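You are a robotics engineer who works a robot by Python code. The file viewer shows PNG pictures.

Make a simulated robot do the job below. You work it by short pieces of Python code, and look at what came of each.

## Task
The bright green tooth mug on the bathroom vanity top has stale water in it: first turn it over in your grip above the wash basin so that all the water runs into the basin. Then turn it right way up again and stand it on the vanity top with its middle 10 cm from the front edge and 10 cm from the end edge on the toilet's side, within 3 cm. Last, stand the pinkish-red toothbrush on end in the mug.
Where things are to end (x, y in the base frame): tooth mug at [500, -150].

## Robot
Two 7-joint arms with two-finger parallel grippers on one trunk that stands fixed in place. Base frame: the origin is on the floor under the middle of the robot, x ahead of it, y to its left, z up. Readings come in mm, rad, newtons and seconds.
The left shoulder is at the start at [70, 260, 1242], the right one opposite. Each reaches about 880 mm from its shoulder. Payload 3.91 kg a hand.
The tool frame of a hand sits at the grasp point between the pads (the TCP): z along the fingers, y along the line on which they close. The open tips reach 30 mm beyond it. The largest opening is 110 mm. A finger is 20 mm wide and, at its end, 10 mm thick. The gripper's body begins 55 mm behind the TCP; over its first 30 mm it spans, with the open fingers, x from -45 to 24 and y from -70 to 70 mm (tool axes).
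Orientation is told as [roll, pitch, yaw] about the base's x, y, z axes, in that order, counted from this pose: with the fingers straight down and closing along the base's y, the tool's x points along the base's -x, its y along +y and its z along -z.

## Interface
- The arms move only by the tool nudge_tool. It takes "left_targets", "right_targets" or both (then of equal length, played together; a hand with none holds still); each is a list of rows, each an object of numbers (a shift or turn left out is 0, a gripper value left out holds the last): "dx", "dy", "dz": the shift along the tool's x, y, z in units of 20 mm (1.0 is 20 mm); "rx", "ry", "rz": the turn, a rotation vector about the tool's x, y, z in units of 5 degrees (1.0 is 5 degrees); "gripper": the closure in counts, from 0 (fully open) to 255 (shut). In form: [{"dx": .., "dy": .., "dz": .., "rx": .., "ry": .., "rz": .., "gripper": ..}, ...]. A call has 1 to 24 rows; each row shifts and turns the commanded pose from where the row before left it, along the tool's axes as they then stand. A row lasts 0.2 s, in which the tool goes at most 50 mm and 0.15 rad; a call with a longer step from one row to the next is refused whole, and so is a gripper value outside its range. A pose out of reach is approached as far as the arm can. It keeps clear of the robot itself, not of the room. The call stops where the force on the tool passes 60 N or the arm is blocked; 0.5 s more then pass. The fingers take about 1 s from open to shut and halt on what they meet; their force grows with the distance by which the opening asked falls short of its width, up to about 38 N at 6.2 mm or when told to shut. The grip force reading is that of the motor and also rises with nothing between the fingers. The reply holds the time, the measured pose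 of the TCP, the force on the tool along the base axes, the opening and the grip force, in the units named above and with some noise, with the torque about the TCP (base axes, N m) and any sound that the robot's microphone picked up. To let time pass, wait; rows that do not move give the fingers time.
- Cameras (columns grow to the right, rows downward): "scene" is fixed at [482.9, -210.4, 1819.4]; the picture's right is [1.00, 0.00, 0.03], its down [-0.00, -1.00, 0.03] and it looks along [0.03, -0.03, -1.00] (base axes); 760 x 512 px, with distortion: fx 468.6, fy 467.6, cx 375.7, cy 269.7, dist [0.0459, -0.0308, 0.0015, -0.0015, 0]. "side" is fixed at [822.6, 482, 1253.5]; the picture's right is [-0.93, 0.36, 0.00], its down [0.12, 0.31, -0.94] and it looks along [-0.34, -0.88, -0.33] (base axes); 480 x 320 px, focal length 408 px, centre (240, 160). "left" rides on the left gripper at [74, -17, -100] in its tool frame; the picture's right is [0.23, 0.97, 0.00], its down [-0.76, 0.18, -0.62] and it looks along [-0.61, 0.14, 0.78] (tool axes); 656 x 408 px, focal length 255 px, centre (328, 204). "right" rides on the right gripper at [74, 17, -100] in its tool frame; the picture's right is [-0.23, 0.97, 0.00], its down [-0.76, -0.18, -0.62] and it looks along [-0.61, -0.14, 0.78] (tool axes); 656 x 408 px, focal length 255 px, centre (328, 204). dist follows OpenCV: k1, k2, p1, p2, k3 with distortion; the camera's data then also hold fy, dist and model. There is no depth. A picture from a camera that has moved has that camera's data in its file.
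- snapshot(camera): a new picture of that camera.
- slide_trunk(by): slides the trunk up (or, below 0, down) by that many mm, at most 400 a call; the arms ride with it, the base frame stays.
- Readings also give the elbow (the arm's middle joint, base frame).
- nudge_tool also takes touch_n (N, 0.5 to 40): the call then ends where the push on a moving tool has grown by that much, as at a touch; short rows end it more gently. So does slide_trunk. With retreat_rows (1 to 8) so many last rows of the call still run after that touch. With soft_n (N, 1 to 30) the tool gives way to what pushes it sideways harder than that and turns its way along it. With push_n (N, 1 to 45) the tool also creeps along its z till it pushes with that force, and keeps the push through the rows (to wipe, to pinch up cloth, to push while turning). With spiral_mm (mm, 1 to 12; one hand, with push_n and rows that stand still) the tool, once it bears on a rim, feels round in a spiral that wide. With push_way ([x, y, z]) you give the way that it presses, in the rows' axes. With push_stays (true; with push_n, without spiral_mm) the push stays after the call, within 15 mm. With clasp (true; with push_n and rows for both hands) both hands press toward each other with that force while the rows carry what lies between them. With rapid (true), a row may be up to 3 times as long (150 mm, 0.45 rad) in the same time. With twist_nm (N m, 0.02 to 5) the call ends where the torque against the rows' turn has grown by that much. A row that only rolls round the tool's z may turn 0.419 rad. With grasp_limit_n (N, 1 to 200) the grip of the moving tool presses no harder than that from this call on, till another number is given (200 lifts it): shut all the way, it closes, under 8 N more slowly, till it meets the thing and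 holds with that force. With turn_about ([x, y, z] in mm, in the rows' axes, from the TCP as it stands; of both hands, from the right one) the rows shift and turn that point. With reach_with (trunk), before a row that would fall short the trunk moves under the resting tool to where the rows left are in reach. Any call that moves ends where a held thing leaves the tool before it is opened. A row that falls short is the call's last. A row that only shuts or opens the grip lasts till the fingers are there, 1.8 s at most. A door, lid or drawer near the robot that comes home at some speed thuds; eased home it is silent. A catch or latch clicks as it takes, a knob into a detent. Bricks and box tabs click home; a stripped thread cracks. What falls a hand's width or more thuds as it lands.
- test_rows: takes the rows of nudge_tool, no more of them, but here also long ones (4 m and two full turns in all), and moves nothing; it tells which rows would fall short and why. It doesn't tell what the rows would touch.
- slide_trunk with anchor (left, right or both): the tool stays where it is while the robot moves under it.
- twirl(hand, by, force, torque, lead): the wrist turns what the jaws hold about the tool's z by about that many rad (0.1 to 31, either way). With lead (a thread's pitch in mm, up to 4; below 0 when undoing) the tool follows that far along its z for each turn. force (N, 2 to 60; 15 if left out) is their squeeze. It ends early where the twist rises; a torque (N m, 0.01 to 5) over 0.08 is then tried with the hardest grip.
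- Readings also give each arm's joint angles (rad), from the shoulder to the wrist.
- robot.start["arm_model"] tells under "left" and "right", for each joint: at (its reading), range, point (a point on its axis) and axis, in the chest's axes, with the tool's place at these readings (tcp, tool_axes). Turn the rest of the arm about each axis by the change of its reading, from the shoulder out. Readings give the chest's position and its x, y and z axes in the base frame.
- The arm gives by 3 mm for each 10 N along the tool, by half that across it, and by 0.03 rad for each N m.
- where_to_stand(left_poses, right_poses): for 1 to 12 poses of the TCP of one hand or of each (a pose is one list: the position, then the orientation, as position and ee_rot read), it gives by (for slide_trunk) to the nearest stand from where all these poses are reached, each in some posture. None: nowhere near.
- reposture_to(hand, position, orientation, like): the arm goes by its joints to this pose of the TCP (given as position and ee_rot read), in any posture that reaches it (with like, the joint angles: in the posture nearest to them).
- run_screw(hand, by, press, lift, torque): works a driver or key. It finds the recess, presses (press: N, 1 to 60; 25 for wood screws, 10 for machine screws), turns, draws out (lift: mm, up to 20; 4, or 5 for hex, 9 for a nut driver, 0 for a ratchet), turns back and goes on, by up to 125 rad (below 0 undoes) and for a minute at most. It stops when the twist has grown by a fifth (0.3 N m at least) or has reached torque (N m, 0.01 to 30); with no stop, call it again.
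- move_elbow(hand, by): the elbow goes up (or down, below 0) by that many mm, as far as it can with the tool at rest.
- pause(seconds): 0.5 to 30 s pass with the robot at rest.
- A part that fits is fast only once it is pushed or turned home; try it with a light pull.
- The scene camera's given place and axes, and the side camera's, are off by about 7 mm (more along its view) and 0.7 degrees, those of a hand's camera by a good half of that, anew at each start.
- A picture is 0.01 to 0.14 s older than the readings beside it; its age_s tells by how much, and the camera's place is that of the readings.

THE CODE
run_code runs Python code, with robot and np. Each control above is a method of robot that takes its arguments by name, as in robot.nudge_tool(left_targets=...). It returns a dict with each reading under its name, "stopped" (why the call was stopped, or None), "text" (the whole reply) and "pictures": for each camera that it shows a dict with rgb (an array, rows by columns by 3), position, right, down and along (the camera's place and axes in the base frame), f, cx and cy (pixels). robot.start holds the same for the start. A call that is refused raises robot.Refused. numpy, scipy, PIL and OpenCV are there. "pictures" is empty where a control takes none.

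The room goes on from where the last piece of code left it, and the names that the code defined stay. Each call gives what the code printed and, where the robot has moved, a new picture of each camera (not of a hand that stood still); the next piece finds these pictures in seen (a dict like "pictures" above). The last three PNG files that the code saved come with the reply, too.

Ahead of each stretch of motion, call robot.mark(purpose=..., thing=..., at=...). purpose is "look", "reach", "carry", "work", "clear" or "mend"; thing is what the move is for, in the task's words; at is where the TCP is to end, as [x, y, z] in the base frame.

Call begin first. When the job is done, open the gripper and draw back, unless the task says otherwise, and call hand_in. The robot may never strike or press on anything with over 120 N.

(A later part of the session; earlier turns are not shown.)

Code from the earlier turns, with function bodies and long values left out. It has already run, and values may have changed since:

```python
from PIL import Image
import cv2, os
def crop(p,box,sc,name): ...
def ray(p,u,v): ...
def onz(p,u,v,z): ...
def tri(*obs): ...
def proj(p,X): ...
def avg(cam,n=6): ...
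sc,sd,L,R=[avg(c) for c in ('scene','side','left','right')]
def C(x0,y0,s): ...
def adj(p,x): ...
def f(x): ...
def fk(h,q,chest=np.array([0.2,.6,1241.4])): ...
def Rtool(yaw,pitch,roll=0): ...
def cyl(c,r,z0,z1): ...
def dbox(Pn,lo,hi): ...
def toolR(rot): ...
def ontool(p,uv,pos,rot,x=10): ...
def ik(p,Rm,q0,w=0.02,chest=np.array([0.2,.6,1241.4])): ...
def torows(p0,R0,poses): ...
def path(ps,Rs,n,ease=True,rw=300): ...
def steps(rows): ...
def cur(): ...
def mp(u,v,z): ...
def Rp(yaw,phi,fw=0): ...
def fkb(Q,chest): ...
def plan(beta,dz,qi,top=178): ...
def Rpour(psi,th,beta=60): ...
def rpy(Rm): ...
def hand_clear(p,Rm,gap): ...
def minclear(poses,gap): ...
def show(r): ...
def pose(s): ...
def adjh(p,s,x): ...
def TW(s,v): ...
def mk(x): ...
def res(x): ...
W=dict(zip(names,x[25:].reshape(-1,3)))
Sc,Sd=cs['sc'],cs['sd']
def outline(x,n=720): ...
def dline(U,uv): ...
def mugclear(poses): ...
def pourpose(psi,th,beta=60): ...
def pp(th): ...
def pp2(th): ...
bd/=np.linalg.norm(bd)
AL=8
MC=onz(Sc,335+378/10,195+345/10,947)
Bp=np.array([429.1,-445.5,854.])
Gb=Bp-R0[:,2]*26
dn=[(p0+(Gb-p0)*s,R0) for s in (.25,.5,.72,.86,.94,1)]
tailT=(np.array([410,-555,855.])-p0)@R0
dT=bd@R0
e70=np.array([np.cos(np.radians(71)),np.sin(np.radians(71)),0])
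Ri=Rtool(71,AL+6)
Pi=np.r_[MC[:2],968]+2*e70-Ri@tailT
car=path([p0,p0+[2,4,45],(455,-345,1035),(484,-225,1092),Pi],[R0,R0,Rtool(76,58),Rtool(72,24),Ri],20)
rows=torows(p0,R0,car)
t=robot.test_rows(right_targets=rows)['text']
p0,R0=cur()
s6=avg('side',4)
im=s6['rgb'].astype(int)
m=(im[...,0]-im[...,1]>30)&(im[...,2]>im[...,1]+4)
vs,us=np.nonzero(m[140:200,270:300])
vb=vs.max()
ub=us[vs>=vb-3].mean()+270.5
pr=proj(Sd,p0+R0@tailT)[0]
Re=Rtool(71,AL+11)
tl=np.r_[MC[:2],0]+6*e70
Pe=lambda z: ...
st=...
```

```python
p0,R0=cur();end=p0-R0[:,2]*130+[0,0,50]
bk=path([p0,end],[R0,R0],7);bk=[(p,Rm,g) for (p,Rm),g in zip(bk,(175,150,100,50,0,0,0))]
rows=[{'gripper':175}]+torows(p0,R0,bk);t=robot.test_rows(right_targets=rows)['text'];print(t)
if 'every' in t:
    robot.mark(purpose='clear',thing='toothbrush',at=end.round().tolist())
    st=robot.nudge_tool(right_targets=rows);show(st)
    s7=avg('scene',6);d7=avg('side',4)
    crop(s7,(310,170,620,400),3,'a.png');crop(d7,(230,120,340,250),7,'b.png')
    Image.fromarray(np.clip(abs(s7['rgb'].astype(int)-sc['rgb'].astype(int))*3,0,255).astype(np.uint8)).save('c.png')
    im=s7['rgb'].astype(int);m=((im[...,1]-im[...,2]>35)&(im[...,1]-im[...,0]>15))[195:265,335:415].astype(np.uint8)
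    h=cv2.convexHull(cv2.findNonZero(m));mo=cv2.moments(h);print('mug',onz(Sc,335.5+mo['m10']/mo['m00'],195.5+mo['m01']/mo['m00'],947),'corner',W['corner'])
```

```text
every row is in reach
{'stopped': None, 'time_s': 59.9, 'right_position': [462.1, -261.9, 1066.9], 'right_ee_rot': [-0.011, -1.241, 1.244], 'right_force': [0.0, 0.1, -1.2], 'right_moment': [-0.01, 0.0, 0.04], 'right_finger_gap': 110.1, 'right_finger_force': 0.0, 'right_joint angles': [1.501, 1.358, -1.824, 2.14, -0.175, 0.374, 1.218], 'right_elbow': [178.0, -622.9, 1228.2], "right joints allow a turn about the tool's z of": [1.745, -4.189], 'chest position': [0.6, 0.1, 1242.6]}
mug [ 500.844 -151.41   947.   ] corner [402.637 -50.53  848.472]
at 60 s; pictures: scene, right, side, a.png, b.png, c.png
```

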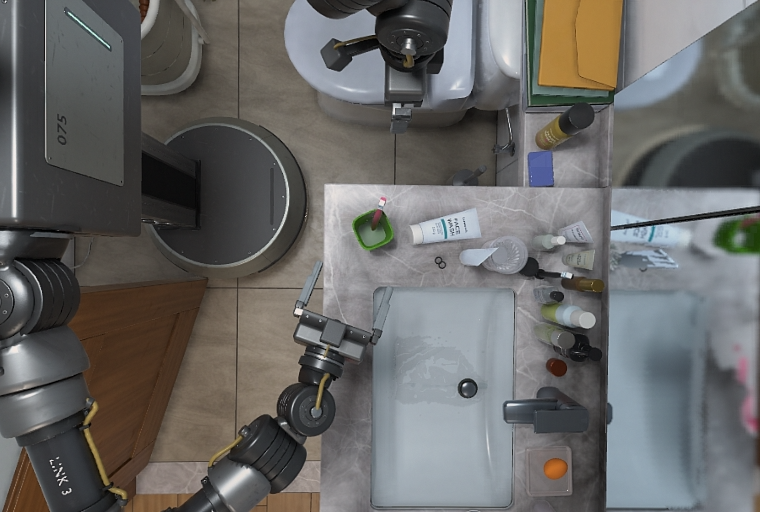

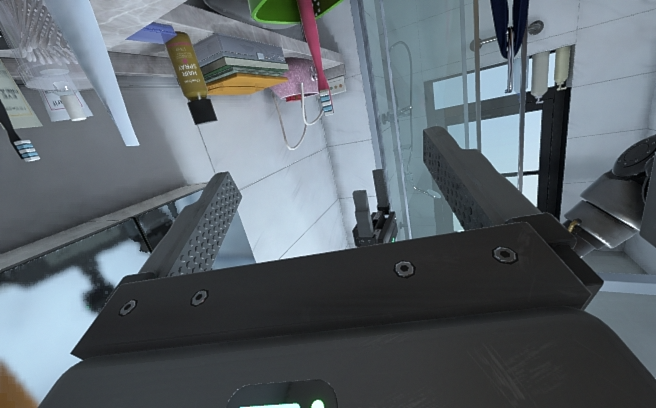

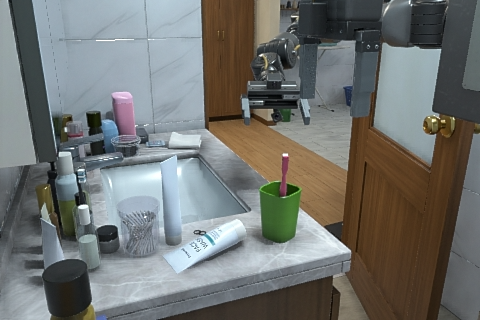

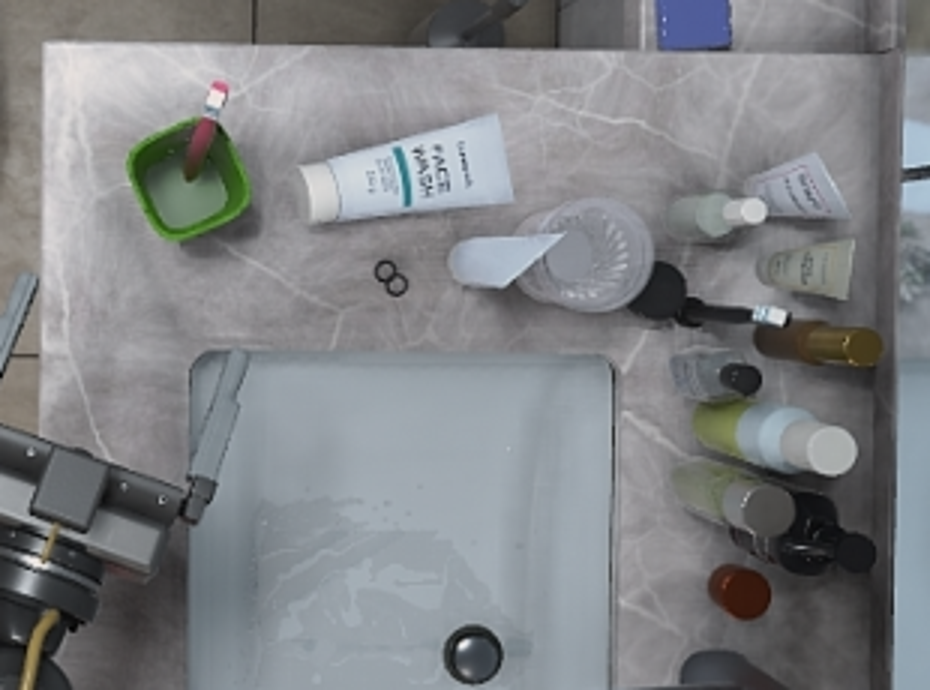

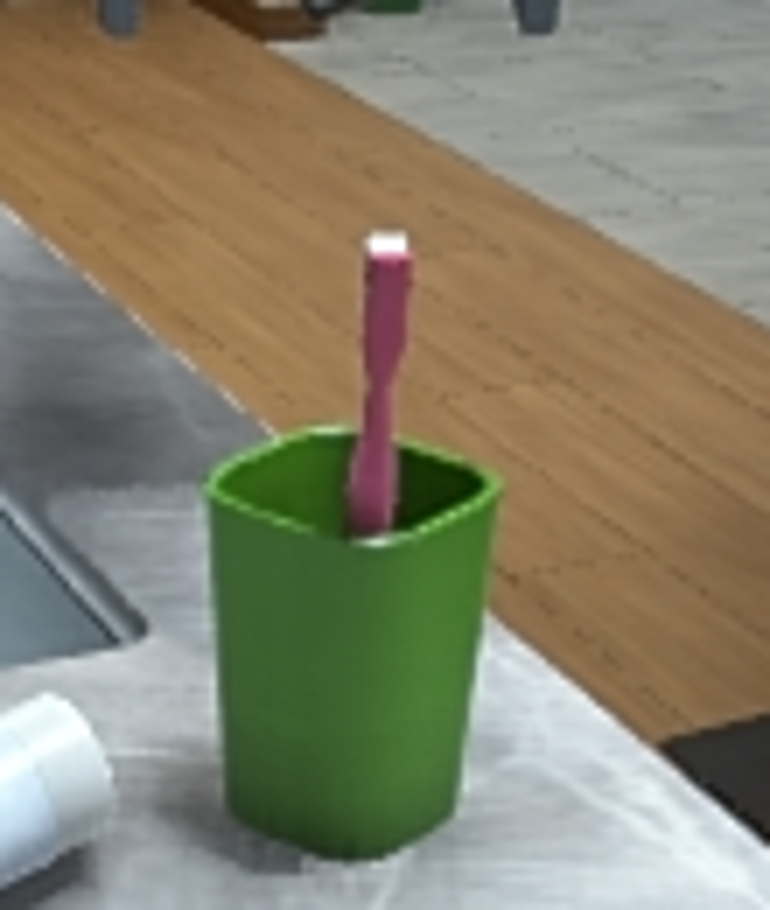

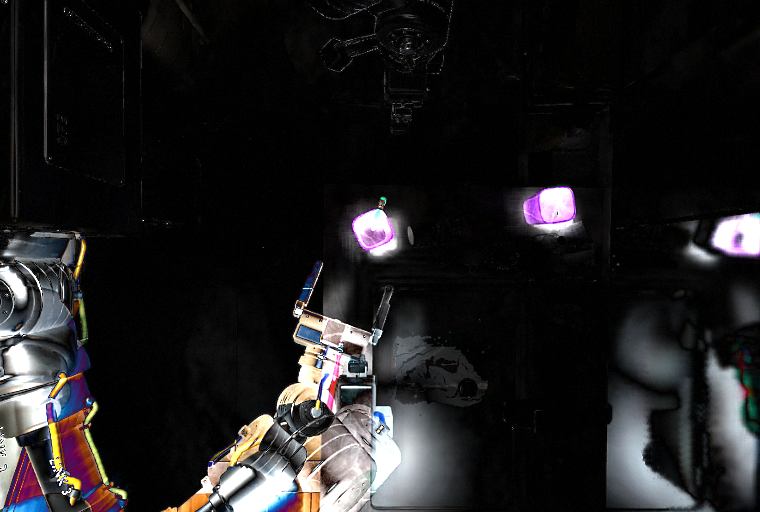

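Request:
hand_in()

```text
Handed in.
```

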